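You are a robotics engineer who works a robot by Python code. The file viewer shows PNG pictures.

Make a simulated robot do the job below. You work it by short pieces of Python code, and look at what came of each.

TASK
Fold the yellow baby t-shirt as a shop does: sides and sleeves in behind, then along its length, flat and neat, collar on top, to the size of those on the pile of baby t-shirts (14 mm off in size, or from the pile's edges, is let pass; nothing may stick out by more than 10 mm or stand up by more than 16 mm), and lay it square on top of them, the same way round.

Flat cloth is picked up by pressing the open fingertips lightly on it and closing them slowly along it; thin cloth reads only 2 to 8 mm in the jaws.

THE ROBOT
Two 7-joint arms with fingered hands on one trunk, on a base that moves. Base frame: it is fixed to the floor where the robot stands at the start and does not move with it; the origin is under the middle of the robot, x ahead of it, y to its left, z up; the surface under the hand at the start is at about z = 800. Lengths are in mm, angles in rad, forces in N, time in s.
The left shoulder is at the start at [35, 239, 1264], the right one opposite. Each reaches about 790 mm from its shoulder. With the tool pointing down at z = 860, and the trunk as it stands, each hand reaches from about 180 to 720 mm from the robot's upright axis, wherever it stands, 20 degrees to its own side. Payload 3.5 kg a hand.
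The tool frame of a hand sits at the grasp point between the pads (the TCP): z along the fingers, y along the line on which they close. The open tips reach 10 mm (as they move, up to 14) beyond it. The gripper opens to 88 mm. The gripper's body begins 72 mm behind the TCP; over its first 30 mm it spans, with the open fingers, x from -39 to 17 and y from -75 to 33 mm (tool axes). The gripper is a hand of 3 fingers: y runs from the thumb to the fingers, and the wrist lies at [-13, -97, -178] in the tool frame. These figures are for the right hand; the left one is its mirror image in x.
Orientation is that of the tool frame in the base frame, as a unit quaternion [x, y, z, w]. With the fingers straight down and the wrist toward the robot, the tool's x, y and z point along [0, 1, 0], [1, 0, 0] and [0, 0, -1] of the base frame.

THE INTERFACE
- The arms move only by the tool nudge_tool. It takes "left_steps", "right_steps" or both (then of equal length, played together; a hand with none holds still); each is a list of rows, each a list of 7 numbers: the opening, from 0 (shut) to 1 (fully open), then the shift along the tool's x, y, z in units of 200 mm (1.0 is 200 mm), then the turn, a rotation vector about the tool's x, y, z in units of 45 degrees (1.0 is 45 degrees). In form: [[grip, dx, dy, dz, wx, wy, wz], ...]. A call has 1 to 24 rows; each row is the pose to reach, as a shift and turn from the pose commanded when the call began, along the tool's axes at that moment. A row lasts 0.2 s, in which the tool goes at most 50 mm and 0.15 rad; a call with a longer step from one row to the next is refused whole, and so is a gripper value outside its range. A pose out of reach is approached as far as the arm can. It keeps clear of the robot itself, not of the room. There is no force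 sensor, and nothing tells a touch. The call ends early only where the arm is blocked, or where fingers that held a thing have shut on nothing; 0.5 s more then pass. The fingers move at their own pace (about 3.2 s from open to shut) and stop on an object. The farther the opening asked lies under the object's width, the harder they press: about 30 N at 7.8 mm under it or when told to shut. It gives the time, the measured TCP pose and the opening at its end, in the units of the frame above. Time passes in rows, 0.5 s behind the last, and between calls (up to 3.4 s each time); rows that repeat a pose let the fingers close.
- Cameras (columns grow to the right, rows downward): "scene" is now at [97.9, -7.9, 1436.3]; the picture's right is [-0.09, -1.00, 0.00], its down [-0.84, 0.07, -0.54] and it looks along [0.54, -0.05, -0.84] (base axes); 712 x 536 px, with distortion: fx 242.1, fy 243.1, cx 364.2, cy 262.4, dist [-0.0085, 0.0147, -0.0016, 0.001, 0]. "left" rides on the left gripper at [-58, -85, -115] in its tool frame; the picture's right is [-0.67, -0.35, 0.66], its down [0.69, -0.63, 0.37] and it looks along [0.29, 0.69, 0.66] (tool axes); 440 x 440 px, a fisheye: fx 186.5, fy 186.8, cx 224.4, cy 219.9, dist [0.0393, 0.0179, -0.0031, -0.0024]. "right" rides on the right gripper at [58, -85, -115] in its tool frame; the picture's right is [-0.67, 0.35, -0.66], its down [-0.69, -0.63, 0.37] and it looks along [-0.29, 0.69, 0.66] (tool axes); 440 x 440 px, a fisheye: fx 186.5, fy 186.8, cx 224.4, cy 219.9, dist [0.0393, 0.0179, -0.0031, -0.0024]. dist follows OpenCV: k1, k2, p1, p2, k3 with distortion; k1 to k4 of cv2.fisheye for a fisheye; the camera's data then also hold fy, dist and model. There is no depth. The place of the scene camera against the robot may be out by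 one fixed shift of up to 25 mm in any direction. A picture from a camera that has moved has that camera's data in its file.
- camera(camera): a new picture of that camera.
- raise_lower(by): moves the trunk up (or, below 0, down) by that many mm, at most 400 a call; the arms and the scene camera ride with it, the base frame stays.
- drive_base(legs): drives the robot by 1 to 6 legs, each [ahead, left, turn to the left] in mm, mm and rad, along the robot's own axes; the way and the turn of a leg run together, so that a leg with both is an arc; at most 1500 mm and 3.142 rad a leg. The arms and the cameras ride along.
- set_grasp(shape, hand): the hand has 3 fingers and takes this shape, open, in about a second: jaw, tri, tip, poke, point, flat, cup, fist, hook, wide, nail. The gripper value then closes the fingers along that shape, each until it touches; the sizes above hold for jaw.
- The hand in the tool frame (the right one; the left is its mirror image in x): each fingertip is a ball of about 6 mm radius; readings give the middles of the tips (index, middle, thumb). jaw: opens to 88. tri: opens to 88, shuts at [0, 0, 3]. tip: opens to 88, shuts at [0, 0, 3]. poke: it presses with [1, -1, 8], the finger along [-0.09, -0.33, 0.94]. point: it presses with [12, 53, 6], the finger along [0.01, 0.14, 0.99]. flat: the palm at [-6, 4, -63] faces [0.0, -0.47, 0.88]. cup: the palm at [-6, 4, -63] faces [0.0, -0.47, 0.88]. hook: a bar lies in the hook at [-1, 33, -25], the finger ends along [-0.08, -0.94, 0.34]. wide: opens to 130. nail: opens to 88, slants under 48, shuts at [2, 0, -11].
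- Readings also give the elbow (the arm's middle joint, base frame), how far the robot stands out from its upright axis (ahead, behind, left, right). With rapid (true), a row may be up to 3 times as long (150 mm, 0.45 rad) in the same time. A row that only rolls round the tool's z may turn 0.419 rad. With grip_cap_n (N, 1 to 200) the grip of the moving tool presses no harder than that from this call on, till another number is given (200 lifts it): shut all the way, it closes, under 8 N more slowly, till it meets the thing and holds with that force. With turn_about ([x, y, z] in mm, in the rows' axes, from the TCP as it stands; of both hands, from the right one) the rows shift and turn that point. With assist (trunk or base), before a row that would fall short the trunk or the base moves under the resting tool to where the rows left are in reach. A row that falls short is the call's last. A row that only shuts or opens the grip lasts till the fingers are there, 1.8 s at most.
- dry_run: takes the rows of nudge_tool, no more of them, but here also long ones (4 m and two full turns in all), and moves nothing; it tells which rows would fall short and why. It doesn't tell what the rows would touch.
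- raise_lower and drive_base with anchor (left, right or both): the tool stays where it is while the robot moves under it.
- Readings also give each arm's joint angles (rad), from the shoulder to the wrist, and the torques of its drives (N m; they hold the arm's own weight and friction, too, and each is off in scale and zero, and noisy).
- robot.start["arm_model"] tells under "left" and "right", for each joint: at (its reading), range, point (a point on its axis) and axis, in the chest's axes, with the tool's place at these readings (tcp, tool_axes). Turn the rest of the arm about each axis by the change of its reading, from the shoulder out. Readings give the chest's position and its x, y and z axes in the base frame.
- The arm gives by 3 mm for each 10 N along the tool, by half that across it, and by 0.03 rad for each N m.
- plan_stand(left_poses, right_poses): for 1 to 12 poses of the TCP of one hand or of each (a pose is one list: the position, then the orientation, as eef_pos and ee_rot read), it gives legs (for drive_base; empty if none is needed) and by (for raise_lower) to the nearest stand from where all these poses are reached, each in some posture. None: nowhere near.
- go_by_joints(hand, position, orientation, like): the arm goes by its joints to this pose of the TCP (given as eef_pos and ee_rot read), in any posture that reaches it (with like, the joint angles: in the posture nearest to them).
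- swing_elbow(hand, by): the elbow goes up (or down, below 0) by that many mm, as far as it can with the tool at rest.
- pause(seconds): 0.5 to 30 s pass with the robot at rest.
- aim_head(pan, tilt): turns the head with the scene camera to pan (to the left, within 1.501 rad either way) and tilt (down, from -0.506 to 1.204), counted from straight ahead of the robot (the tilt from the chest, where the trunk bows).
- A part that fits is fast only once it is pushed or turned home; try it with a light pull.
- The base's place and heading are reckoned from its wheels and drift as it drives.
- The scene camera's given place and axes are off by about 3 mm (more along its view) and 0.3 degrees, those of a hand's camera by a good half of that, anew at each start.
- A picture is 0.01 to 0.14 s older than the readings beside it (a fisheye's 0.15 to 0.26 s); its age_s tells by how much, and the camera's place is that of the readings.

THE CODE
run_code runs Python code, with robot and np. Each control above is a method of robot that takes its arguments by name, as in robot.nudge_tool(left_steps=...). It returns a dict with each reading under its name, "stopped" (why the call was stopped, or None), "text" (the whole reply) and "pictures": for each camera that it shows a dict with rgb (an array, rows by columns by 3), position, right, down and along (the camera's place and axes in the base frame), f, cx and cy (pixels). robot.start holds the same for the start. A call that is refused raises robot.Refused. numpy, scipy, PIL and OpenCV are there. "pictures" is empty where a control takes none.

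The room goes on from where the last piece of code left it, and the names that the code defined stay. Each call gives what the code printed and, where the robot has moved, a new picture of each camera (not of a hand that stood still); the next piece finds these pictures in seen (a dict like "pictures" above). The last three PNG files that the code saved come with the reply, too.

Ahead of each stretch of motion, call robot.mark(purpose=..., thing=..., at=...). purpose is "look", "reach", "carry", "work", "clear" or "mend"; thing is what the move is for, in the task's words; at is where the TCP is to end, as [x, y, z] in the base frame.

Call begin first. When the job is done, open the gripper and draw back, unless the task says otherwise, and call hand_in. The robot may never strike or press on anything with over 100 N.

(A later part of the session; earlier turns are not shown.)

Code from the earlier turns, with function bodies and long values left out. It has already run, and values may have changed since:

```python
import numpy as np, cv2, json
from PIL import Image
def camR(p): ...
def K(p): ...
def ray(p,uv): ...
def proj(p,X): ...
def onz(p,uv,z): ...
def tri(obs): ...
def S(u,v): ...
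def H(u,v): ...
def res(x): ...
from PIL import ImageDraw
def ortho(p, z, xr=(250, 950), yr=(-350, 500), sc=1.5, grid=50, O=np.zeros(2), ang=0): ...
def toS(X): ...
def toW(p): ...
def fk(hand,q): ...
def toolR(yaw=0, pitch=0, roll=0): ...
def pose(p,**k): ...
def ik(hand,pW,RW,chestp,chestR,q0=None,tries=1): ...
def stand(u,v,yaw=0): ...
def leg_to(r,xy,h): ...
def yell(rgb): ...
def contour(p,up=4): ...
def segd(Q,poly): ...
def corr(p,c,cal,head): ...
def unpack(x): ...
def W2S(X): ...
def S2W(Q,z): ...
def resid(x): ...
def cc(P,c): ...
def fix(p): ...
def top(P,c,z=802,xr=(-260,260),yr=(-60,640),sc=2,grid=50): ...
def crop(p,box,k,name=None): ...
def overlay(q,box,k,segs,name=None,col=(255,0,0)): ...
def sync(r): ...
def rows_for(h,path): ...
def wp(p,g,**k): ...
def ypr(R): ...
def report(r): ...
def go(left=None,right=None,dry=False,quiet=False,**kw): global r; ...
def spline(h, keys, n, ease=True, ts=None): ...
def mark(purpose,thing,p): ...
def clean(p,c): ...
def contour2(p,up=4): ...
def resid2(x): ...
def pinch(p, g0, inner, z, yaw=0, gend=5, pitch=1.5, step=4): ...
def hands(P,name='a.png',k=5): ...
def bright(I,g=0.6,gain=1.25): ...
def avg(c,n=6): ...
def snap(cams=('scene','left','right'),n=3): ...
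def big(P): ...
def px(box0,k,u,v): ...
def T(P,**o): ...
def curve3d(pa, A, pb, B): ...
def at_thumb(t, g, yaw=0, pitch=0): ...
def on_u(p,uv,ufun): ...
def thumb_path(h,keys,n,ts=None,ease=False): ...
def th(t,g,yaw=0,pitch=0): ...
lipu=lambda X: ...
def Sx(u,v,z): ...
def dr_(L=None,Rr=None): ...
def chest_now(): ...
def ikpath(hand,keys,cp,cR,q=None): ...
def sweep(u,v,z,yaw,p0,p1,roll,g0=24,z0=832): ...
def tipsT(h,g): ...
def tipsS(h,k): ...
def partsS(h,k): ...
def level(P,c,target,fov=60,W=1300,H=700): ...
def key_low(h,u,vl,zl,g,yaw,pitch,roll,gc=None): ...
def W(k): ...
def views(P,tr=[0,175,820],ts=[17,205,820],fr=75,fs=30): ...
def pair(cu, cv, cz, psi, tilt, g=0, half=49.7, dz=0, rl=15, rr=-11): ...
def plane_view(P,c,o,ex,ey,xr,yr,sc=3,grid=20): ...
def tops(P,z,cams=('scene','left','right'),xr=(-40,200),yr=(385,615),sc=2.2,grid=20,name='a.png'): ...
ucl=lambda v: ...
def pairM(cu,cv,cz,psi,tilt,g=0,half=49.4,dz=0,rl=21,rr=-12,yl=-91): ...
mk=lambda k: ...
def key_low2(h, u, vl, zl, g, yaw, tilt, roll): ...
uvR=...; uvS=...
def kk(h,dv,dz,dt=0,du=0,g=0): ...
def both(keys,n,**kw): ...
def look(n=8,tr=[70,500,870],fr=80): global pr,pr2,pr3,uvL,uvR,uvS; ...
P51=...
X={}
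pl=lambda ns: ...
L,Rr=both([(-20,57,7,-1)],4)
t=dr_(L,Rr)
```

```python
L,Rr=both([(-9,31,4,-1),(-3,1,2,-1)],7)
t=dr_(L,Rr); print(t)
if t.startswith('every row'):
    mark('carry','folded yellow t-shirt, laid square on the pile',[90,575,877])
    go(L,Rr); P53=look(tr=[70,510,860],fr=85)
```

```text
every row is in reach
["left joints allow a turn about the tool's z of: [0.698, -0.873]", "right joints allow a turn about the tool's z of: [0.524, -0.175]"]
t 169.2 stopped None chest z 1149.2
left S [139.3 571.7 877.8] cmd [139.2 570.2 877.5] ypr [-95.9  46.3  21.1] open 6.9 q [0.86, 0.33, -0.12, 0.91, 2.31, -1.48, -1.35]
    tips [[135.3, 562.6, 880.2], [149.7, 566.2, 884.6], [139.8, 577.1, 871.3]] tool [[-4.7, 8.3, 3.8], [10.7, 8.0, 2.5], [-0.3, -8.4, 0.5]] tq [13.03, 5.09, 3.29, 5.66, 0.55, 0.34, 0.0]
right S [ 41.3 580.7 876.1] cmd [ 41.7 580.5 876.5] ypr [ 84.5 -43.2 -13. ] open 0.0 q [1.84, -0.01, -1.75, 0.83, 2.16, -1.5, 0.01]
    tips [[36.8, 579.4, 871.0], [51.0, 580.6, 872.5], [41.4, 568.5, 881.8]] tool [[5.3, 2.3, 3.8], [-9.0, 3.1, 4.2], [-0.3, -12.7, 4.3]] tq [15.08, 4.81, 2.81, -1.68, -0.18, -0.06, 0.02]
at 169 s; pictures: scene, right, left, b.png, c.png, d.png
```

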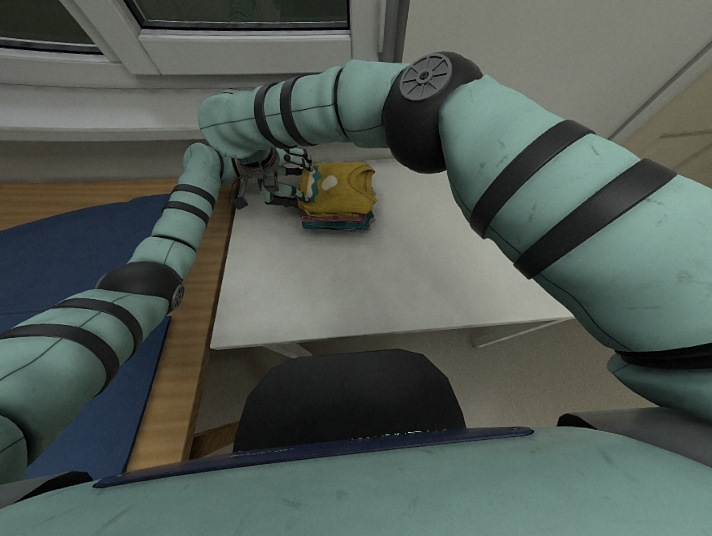

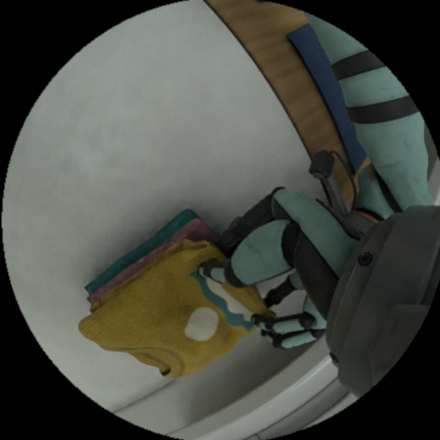

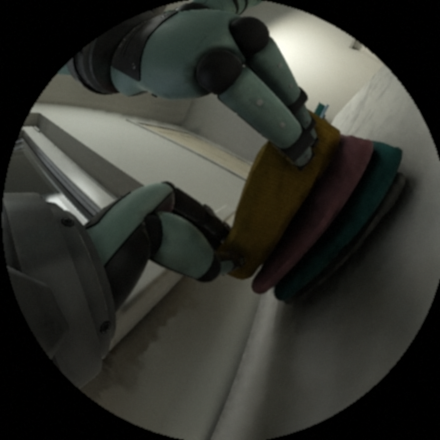

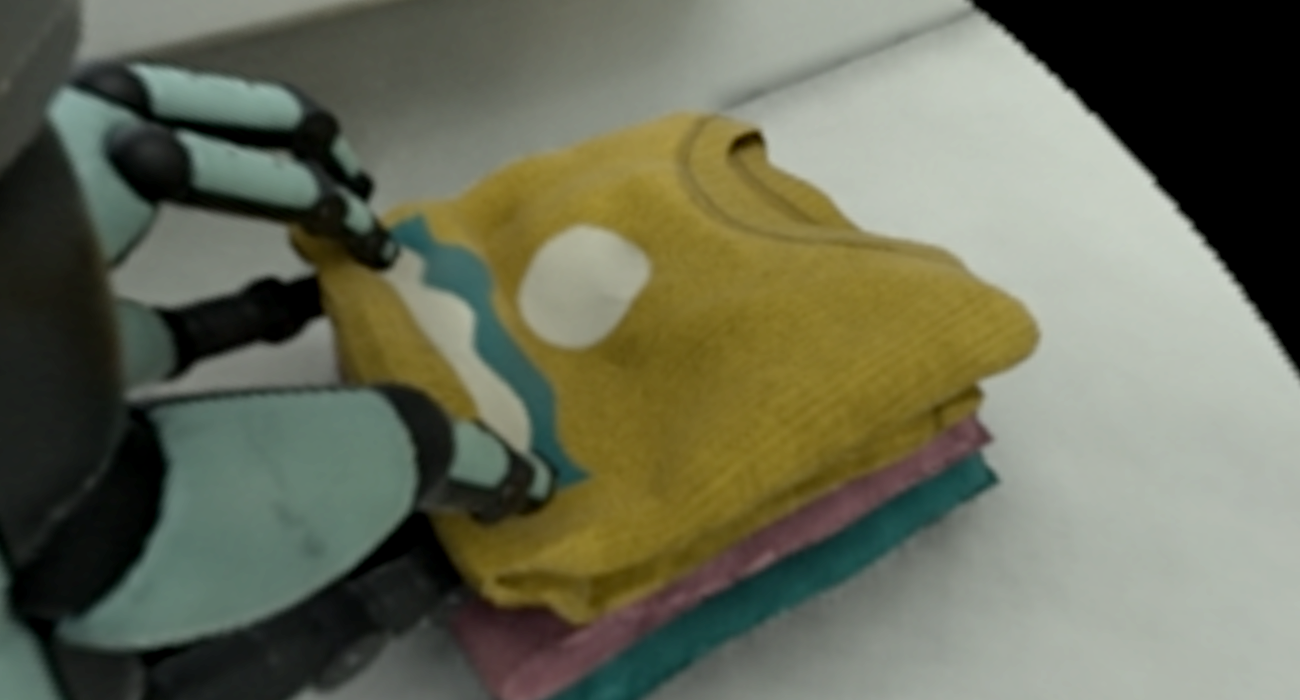

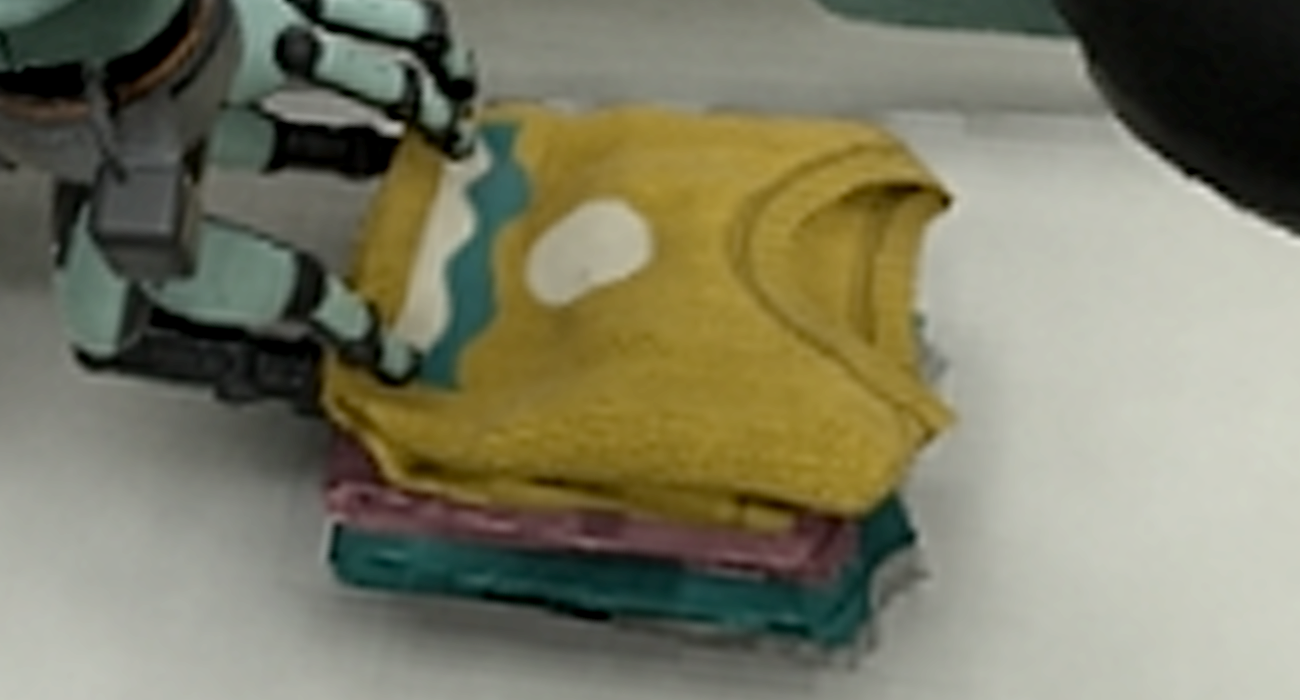

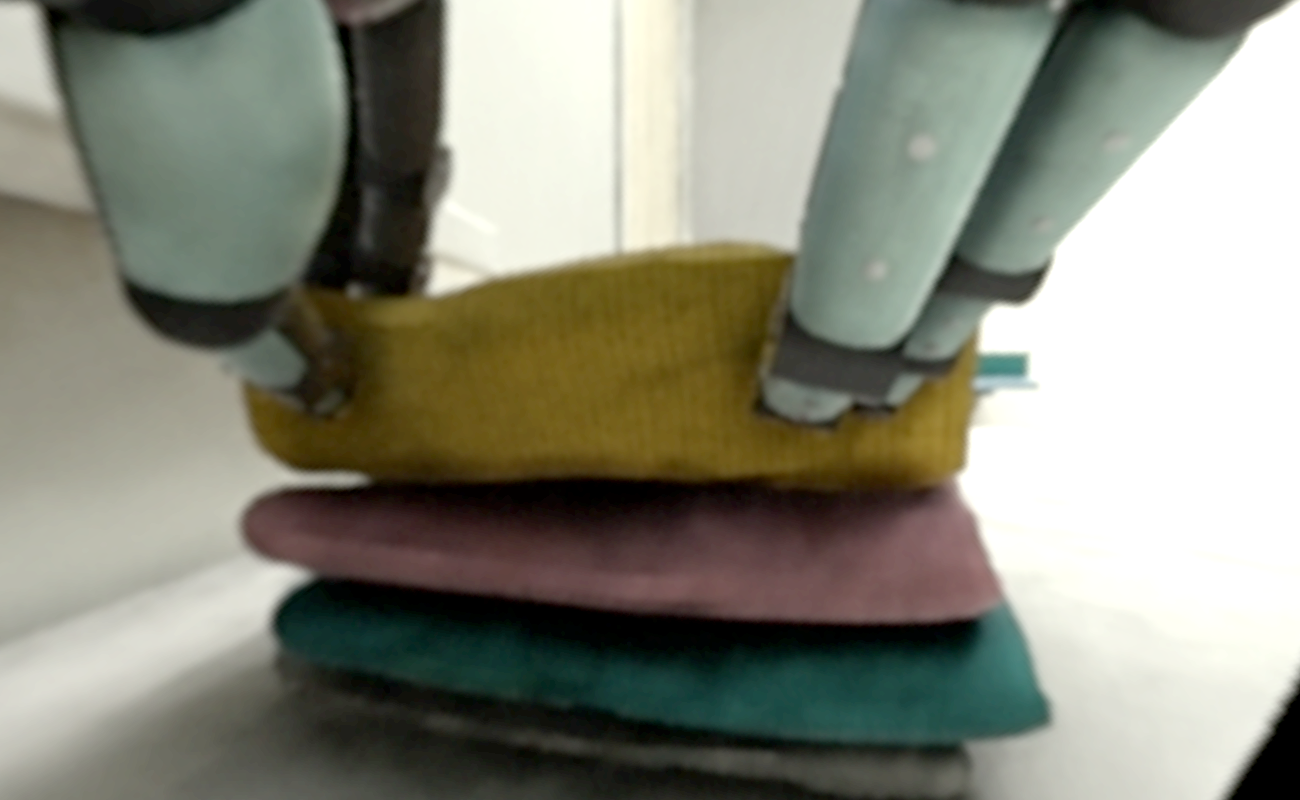

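```python
seq=[(14,0.5,-1,45),(19,4,-3,44),(24,9,-5,42),(29,15,-7,40),(34,21,-7.5,38),(39,27,-7.5,36),(42,31,-7.5,34)]
L=[];Rr=[]
for g,dv,dz,tl in seq:
    k,t=key_low2('left',139.5+dv*.05,576+dv,869+dz,g,-95.6,tl,21); L.append(mk(k)); kl=k
    k2,t2=key_low2('right',41.7+dv*.05,583+dv*.95,867.5+dz,g,84.5,min(tl,43),-13); Rr.append(mk(k2)); kr=k2
t=dr_(L,Rr); print(t)
if t.startswith('every row'):
    mark('clear','yellow t-shirt on the pile: let go',(np.array(kl[:3])+kr[:3])/2)
    go(L,Rr); P54=look(tr=[70,520,865],fr=90)
    I,pr3,uvL=level(P54,'left',[85,560,860],fov=90,W=1300,H=800); I=Image.fromarray(np.asarray(bright(I,.55,1.6))); d=ImageDraw.Draw(I)
    for z in range(800,901,10): d.line([pr3([20,590,z]),pr3([165,578,z])],fill=(0,0,255) if z%20 else (255,0,0)); d.text(pr3([170,578,z]),str(z),fill=(255,0,0))
    for u in (20,60,100,140,165): v=590-(u-20)*12/145; d.line([pr3([u,v,800]),pr3([u,v,900])],fill=(0,0,255))
    I.save('d.png')
```

```text
every row is in reach
["left joints allow a turn about the tool's z of: [2.094, -1.396]", "right joints allow a turn about the tool's z of: [0.698, -0.349]"]
t 171.0 stopped None chest z 1149.2
left S [141.1 586.9 878.5] cmd [141.  585.3 879.1] ypr [-95.8  34.   20.9] open 38.9 q [0.86, 0.42, -0.21, 1.04, 2.15, -1.44, -1.23]
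    tips [[135.3, 562.7, 888.0], [148.4, 563.3, 893.2], [144.9, 607.6, 861.7]] tool [[-5.2, 25.7, 4.3], [8.8, 27.1, 3.9], [0.8, -26.8, 2.6]] tq [13.25, 5.46, 4.29, 5.06, 0.7, 0.27, 0.0]
right S [ 42.7 591.8 879.6] cmd [ 43.2 592.5 879.3] ypr [ 84.2 -34.2 -13.4] open 40.9 q [1.84, 0.1, -1.71, 0.99, 2.07, -1.32, 0.03]
    tips [[40.9, 611.9, 861.2], [53.9, 612.7, 862.9], [41.8, 568.8, 893.9]] tool [[4.7, 26.7, 3.1], [-8.4, 27.5, 3.5], [-1.1, -27.0, 1.4]] tq [14.79, 4.62, 3.48, -1.94, -0.06, -0.09, -0.07]
at 171 s; pictures: scene, right, left, b.png, c.png, d.png
```

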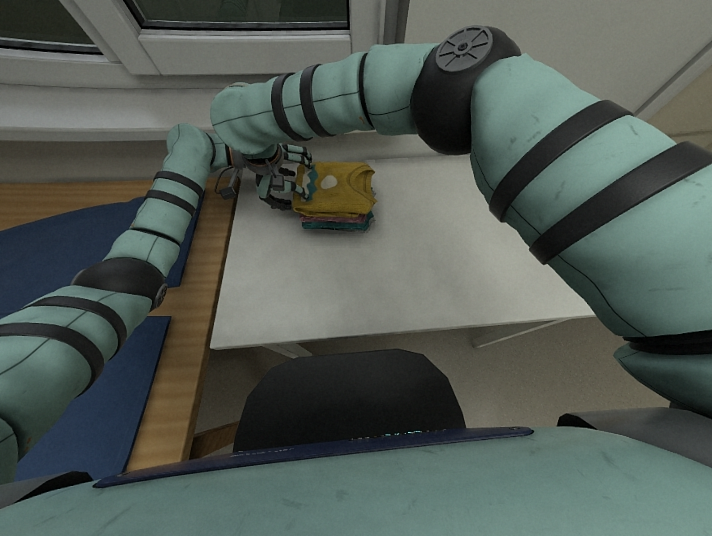

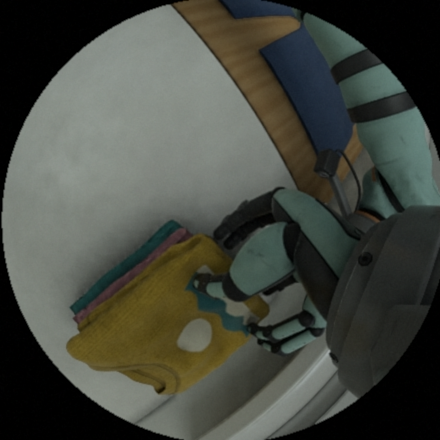

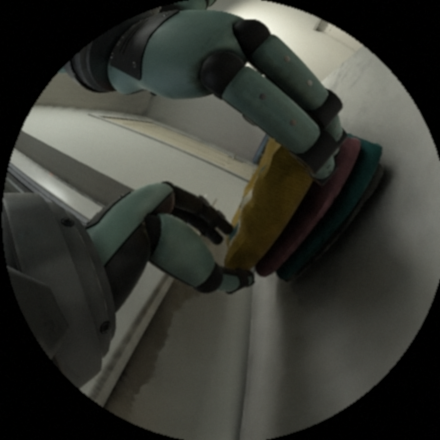

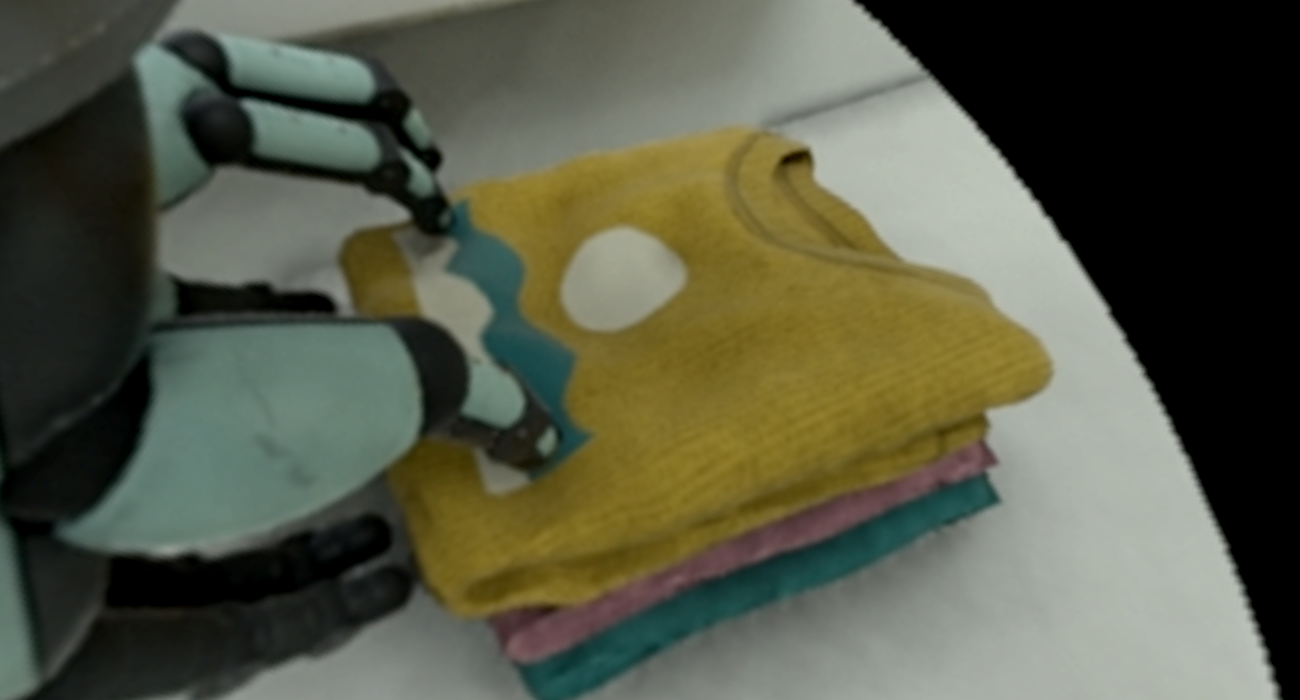

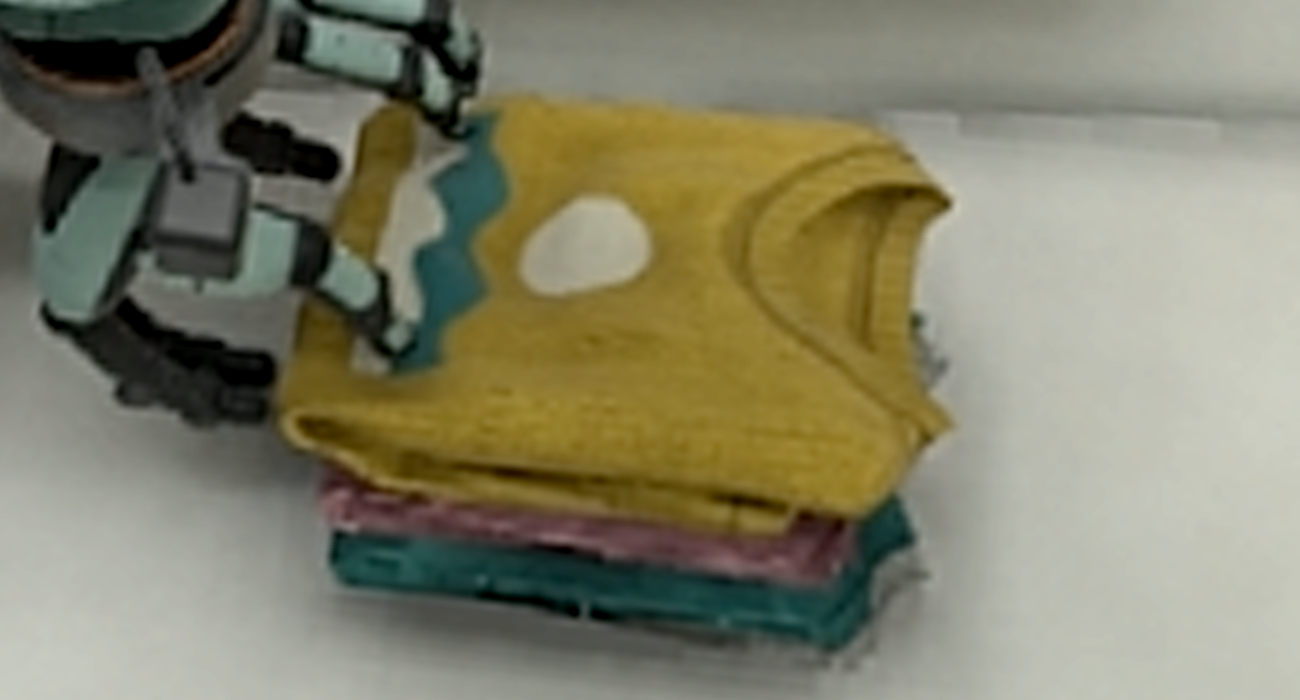

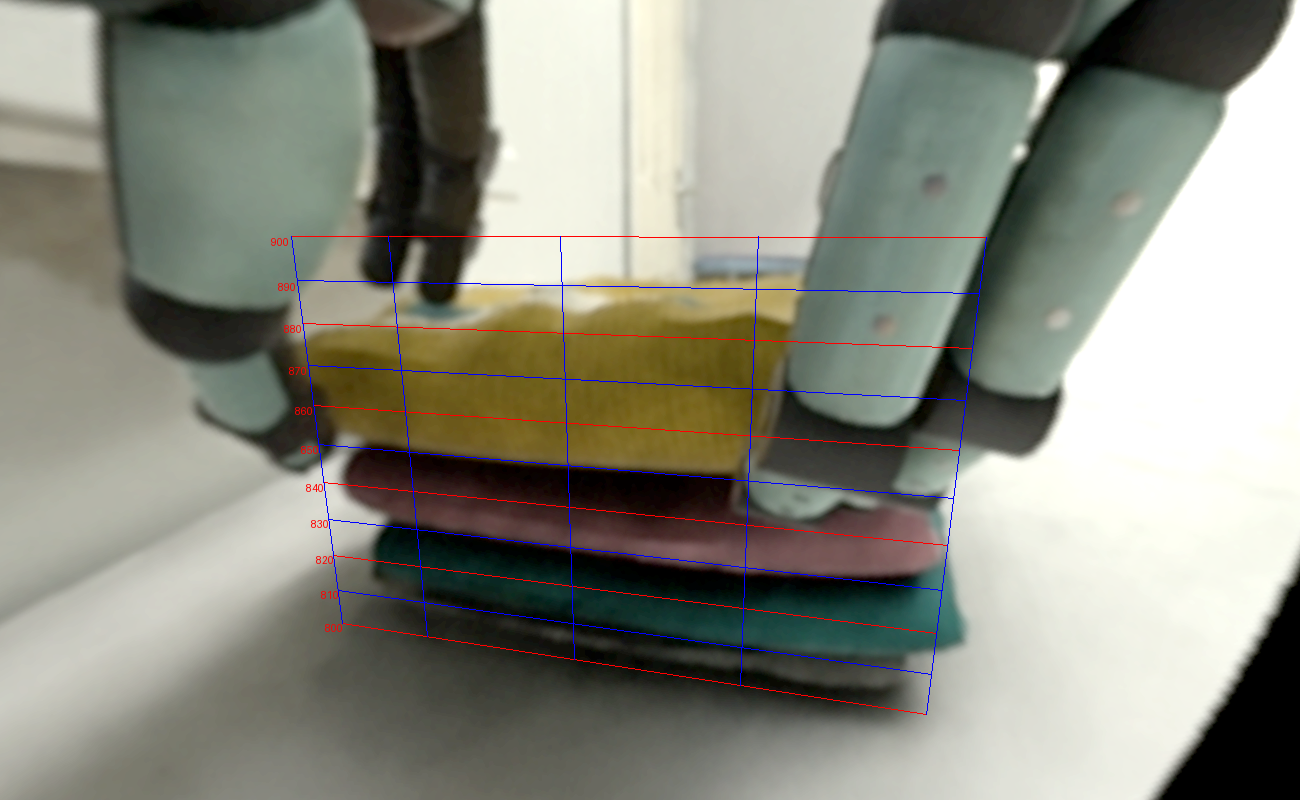

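```python
A_=np.radians(6.2)
def sp(X): return np.array([X[0]*np.cos(A_)-X[1]*np.sin(A_),X[0]*np.sin(A_)+X[1]*np.cos(A_),X[2]]).round(1)
for nme,a,b in (('far tip',(152,812),(205,952)),('near tip',(295,988),(428,954)),('near shoulder',(375,1052),(508,876)),('hem near',(432,988),(525,792)),('teal print near',(436,594),(366,438)),('white near',(494,488),(372,352)),('teal print far',(200,469),(113,497)),('far fold corner',(245,345),(110,378)),('near fold corner',(605,452),(428,284)),('pink near shoulder',(464,998),(582,836)),('teal corner',(502,1001),(636,852))):
    Y=T(P54,right=uvR[a],scene=uvS[b]); print(nme,Y,sp(Y[0]))
tops(P54,868,cams=('scene','right'),xr=(-60,220),yr=(365,630),sc=2.5,grid=10,name='b.png')
```

```text
far tip (array([128.8, 409. , 867.5]), [array([-0.1, -0.1]), array([-0. , -0.1])]) [ 83.8 420.5 867.5]
near tip (array([ 35.7, 413.9, 867.4]), [array([0.7, 1.3]), array([-0.1,  0.7])]) [ -9.2 415.3 867.4]
near shoulder (array([ -0.8, 437.4, 877.8]), [array([0.3, 0.8]), array([-0.1,  0.3])]) [-48.  434.8 877.8]
hem near (array([ -2.1, 459.4, 870. ]), [array([0.5, 1.5]), array([-0.2,  0.6])]) [-51.7 456.5 870. ]
teal print near (array([ 33.2, 555.7, 891.3]), [array([-0.2, -0.4]), array([ 0. , -0.2])]) [-27.  556.1 891.3]
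white near (array([ 36.4, 580.6, 883.7]), [array([-0. , -0.2]), array([ 0. , -0.1])]) [-26.5 581.1 883.7]
teal print far (array([135.1, 549.2, 891.4]), [array([1.5, 0.5]), array([0.4, 0.7])]) [ 75.  560.6 891.4]
far fold corner (array([148.6, 588.6, 879.7]), [array([1.4, 0.2]), array([0.5, 0.6])]) [ 84.1 601.2 879.7]
near fold corner (array([ 17.9, 596. , 881.1]), [array([ 0.2, -1. ]), array([ 0.3, -0.2])]) [-46.6 594.5 881.1]
pink near shoulder (array([ -5. , 446.5, 848.7]), [array([0.5, 1.7]), array([-0.3,  0.7])]) [-53.1 443.4 848.7]
teal corner (array([-10.4, 441.2, 830.8]), [array([0.4, 1.9]), array([-0.4,  0.8])]) [-58.  437.5 830.8]
at 171 s; pictures: b.png
```

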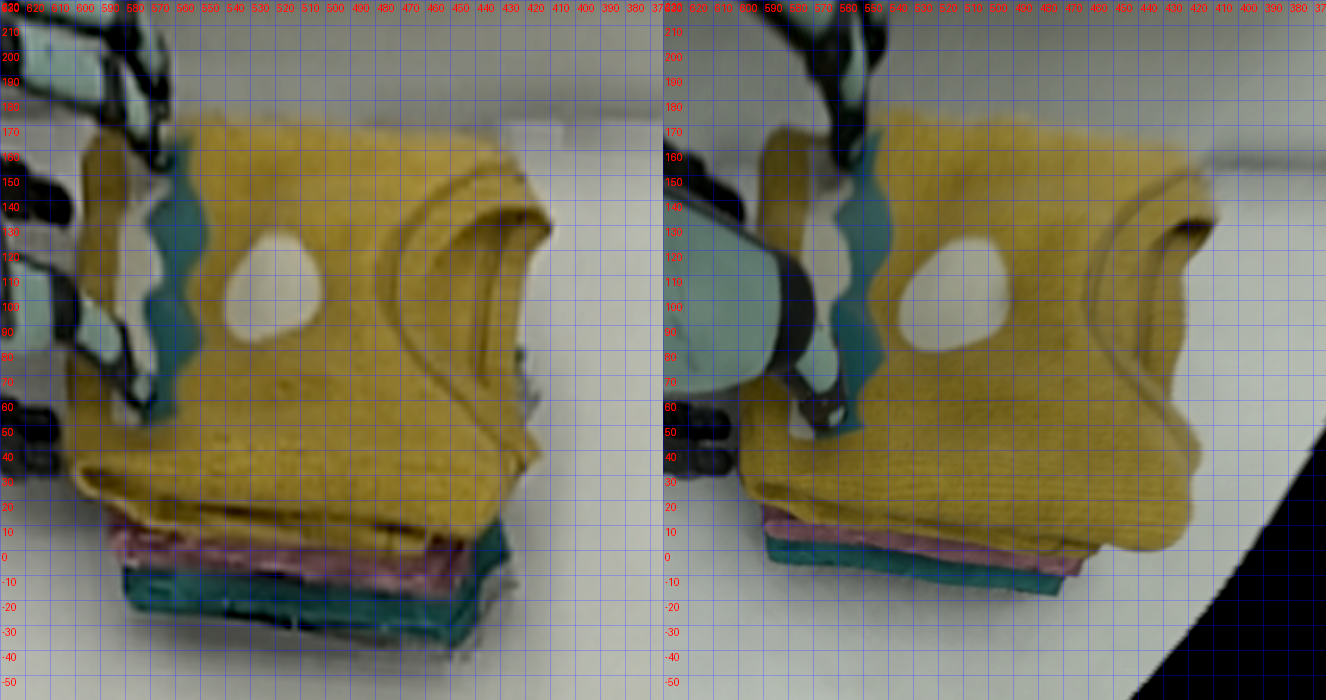

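```python
L=spline('left',[(141,586,913,42,-95,22,21),(141,548,924,42,-95,8,19),(141,503,904,42,-96,0,17),(141,500,880,42,-96,0,17),(141,500,859,42,-96,0,17)],14,ts=[0,.22,.42,.65,.8,1],ease=False)
Rr=spline('right',[(42,594,913,42,85,-22,-13),(31,558,924,42,84,-8,-11),(20,514,904,42,83,0,-8),(20,511,880,42,83,0,-8),(20,511,859,42,83,0,-8)],14,ts=[0,.22,.42,.65,.8,1],ease=False)
for a,b in zip(L,Rr):
    print(tipsS('left',list(toS(a[0]))+[a[2]]+list(ypr(a[1]))).round().tolist(),tipsS('right',list(toS(b[0]))+[b[2]]+list(ypr(b[1]))).round().tolist())
t=dr_(L,Rr); print(t)
if t.startswith('every row'):
    mark('work','press the side folds of the yellow t-shirt flat',[80,505,859])
    go(L,Rr); P55=look(tr=[70,510,860],fr=85)
```

```text
[[135.0, 560.0, 902.0], [148.0, 562.0, 907.0], [144.0, 609.0, 877.0]] [[41.0, 614.0, 875.0], [55.0, 615.0, 878.0], [41.0, 568.0, 905.0]]
[[136.0, 560.0, 911.0], [148.0, 561.0, 916.0], [144.0, 610.0, 890.0]] [[41.0, 616.0, 888.0], [54.0, 616.0, 891.0], [41.0, 568.0, 915.0]]
[[136.0, 560.0, 917.0], [148.0, 561.0, 923.0], [144.0, 611.0, 900.0]] [[40.0, 617.0, 898.0], [54.0, 617.0, 901.0], [40.0, 567.0, 921.0]]
[[135.0, 552.0, 921.0], [148.0, 553.0, 926.0], [144.0, 605.0, 908.0]] [[38.0, 612.0, 905.0], [51.0, 612.0, 909.0], [38.0, 560.0, 924.0]]
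[[135.0, 536.0, 922.0], [148.0, 536.0, 928.0], [144.0, 589.0, 914.0]] [[33.0, 597.0, 912.0], [47.0, 597.0, 916.0], [33.0, 544.0, 926.0]]
[[135.0, 519.0, 922.0], [148.0, 519.0, 927.0], [144.0, 574.0, 918.0]] [[29.0, 582.0, 915.0], [43.0, 581.0, 919.0], [28.0, 528.0, 925.0]]
[[135.0, 503.0, 917.0], [148.0, 502.0, 922.0], [144.0, 557.0, 916.0]] [[25.0, 567.0, 914.0], [39.0, 565.0, 917.0], [23.0, 512.0, 920.0]]
[[135.0, 487.0, 908.0], [148.0, 485.0, 913.0], [145.0, 541.0, 910.0]] [[21.0, 551.0, 908.0], [35.0, 549.0, 911.0], [19.0, 496.0, 912.0]]
[[135.0, 477.0, 899.0], [148.0, 476.0, 904.0], [145.0, 531.0, 902.0]] [[19.0, 541.0, 900.0], [33.0, 540.0, 903.0], [17.0, 486.0, 902.0]]
[[135.0, 475.0, 889.0], [148.0, 474.0, 894.0], [145.0, 529.0, 892.0]] [[19.0, 539.0, 889.0], [33.0, 537.0, 892.0], [17.0, 484.0, 892.0]]
[[135.0, 474.0, 876.0], [148.0, 472.0, 881.0], [145.0, 528.0, 880.0]] [[19.0, 538.0, 877.0], [33.0, 536.0, 880.0], [17.0, 483.0, 879.0]]
[[135.0, 474.0, 867.0], [148.0, 472.0, 872.0], [145.0, 528.0, 871.0]] [[19.0, 538.0, 868.0], [33.0, 536.0, 871.0], [17.0, 483.0, 870.0]]
[[135.0, 474.0, 860.0], [148.0, 472.0, 865.0], [145.0, 528.0, 863.0]] [[19.0, 538.0, 860.0], [33.0, 536.0, 863.0], [17.0, 483.0, 863.0]]
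[[135.0, 474.0, 854.0], [148.0, 472.0, 858.0], [145.0, 528.0, 857.0]] [[19.0, 538.0, 854.0], [33.0, 536.0, 857.0], [17.0, 483.0, 857.0]]
every row is in reach
["left joints allow a turn about the tool's z of: [0.524, -1.396]", "right joints allow a turn about the tool's z of: [0.0, -1.396]"]
t 175.0 stopped None chest z 1148.5
left S [141.  501.3 859.3] cmd [141. 500. 859.] ypr [-96.1   0.   17.2] open 41.2 q [1.14, 0.35, -0.65, 1.06, 1.66, -1.36, -0.79]
    tips [[134.3, 474.4, 855.0], [147.6, 473.3, 858.2], [145.3, 528.9, 856.5]] tool [[-4.9, 27.4, 3.0], [8.8, 27.1, 3.9], [0.4, -27.9, 3.0]] tq [14.11, 4.03, 5.19, 3.98, 0.27, 0.27, -0.02]
right S [ 20.3 511.2 859.1] cmd [ 20. 511. 859.] ypr [83.2  0.  -8.3] open 40.9 q [1.56, 0.72, -1.61, 1.68, 1.63, -0.63, -0.02]
    tips [[19.4, 537.5, 854.8], [32.3, 537.4, 856.9], [17.5, 484.1, 856.2]] tool [[4.6, 26.0, 3.7], [-8.4, 27.5, 3.5], [0.0, -27.2, 2.9]] tq [14.14, 3.92, 4.64, 0.13, -0.06, 0.24, 0.03]
at 176 s; pictures: scene, right, left, b.png, c.png, d.png
```

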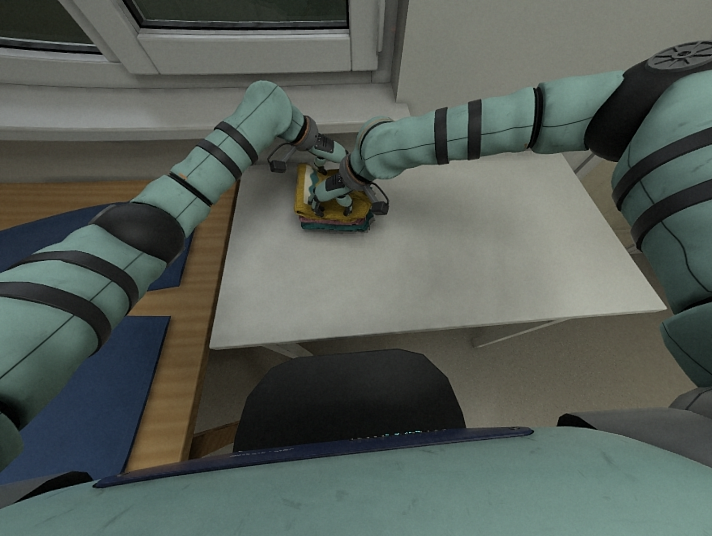

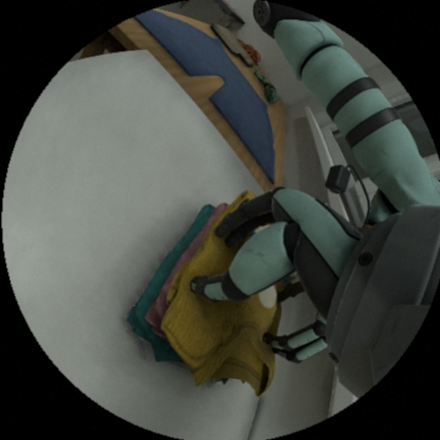

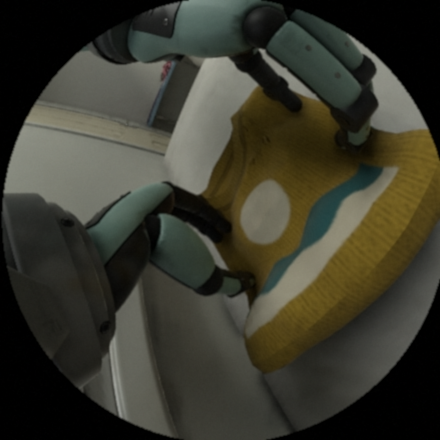

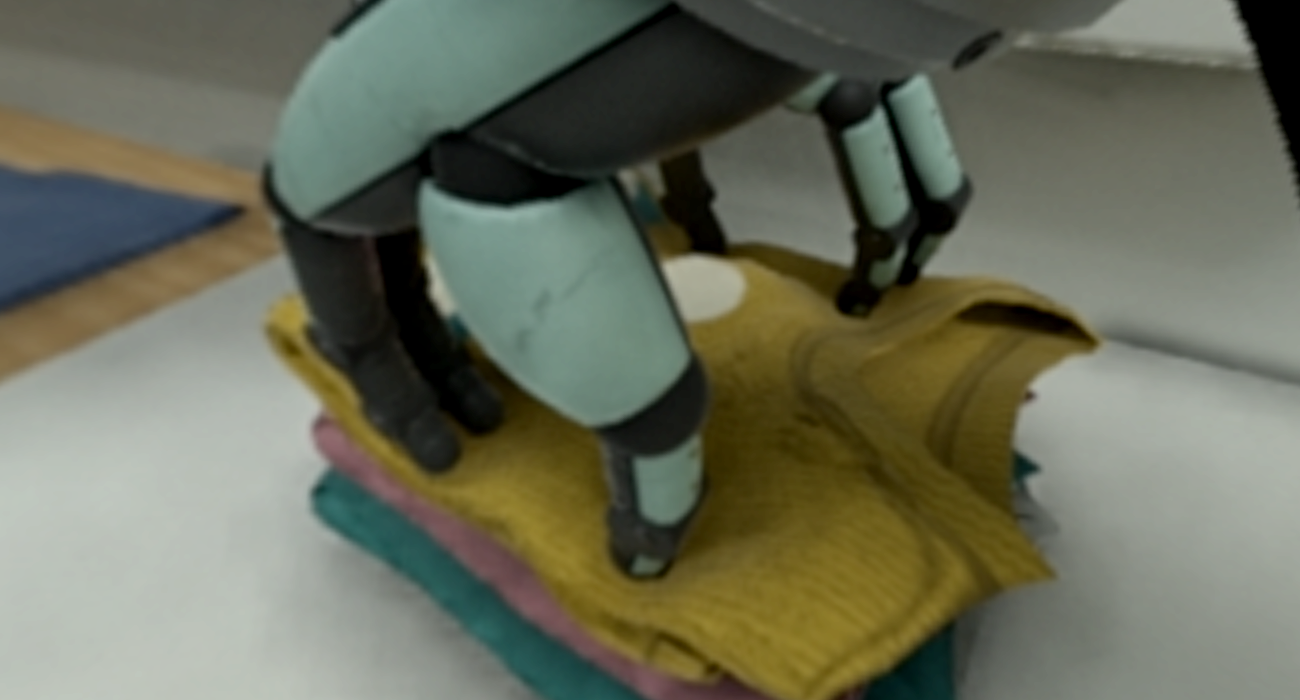

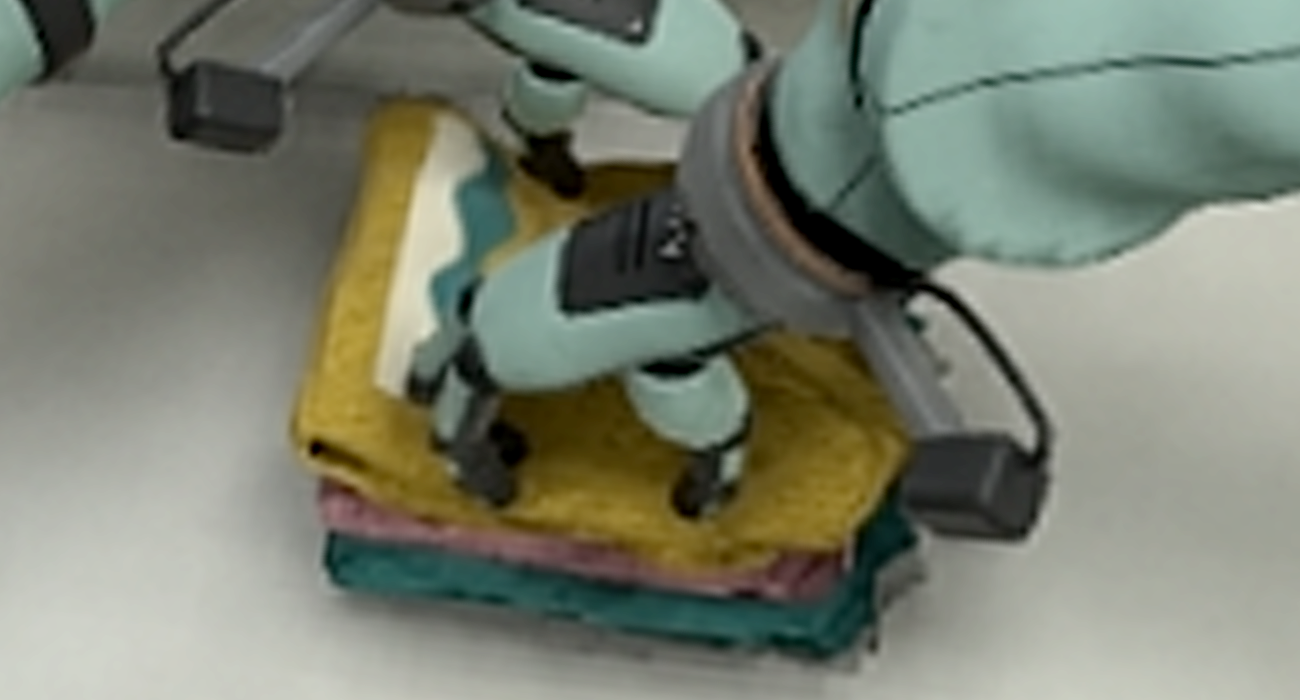

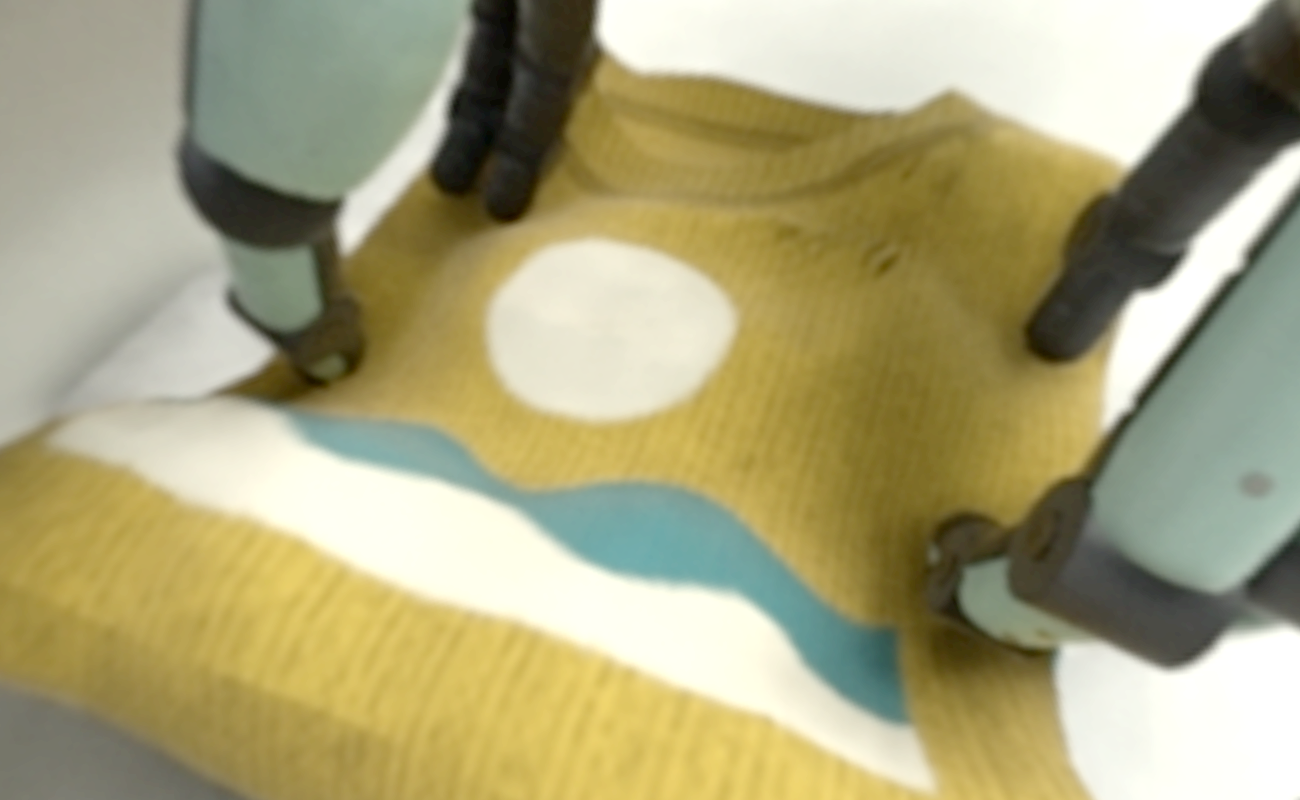

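```python
L=spline('left',[(141,500,922,42,-96,0,17)],6); Rr=spline('right',[(20,511,922,42,83,0,-8)],6)
t=dr_(L,Rr); print(t)
if t.startswith('every row'):
    mark('clear','yellow t-shirt: lift the hands off',[80,505,922])
    go(L,Rr); P56=look(tr=[70,500,865],fr=70)
    I,pr3,uvL=level(P56,'left',[85,520,875],fov=85,W=1300,H=900); Image.fromarray(np.asarray(bright(I,.65,1.5))).save('d.png')
```

```text
every row is in reach
["left joints allow a turn about the tool's z of: [0.698, -1.396]", "right joints allow a turn about the tool's z of: [0.175, -1.396]"]
t 177.2 stopped None chest z 1148.5
left S [141.  501.3 922. ] cmd [141. 500. 922.] ypr [-96.1  -0.1  17.2] open 41.9 q [1.22, 0.4, -0.64, 1.15, 1.74, -1.47, -0.65]
    tips [[134.3, 474.5, 917.6], [147.6, 473.3, 920.8], [145.2, 528.9, 919.3]] tool [[-4.9, 27.4, 3.0], [8.8, 27.1, 3.9], [0.4, -27.9, 3.0]] tq [14.63, 3.47, 5.96, 3.69, 0.36, 0.4, -0.05]
right S [ 19.9 510.8 921.9] cmd [ 20. 511. 922.] ypr [83.2  0.  -8.3] open 42.2 q [1.66, 0.78, -1.56, 1.75, 1.77, -0.73, 0.0]
    tips [[18.2, 537.8, 918.8], [32.0, 537.1, 919.7], [17.1, 483.7, 919.0]] tool [[5.3, 26.6, 2.4], [-8.4, 27.5, 3.5], [0.0, -27.2, 2.9]] tq [14.23, 4.06, 5.13, -0.57, -0.01, 0.24, 0.01]
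at 177 s; pictures: scene, right, left, b.png, c.png, d.png
```

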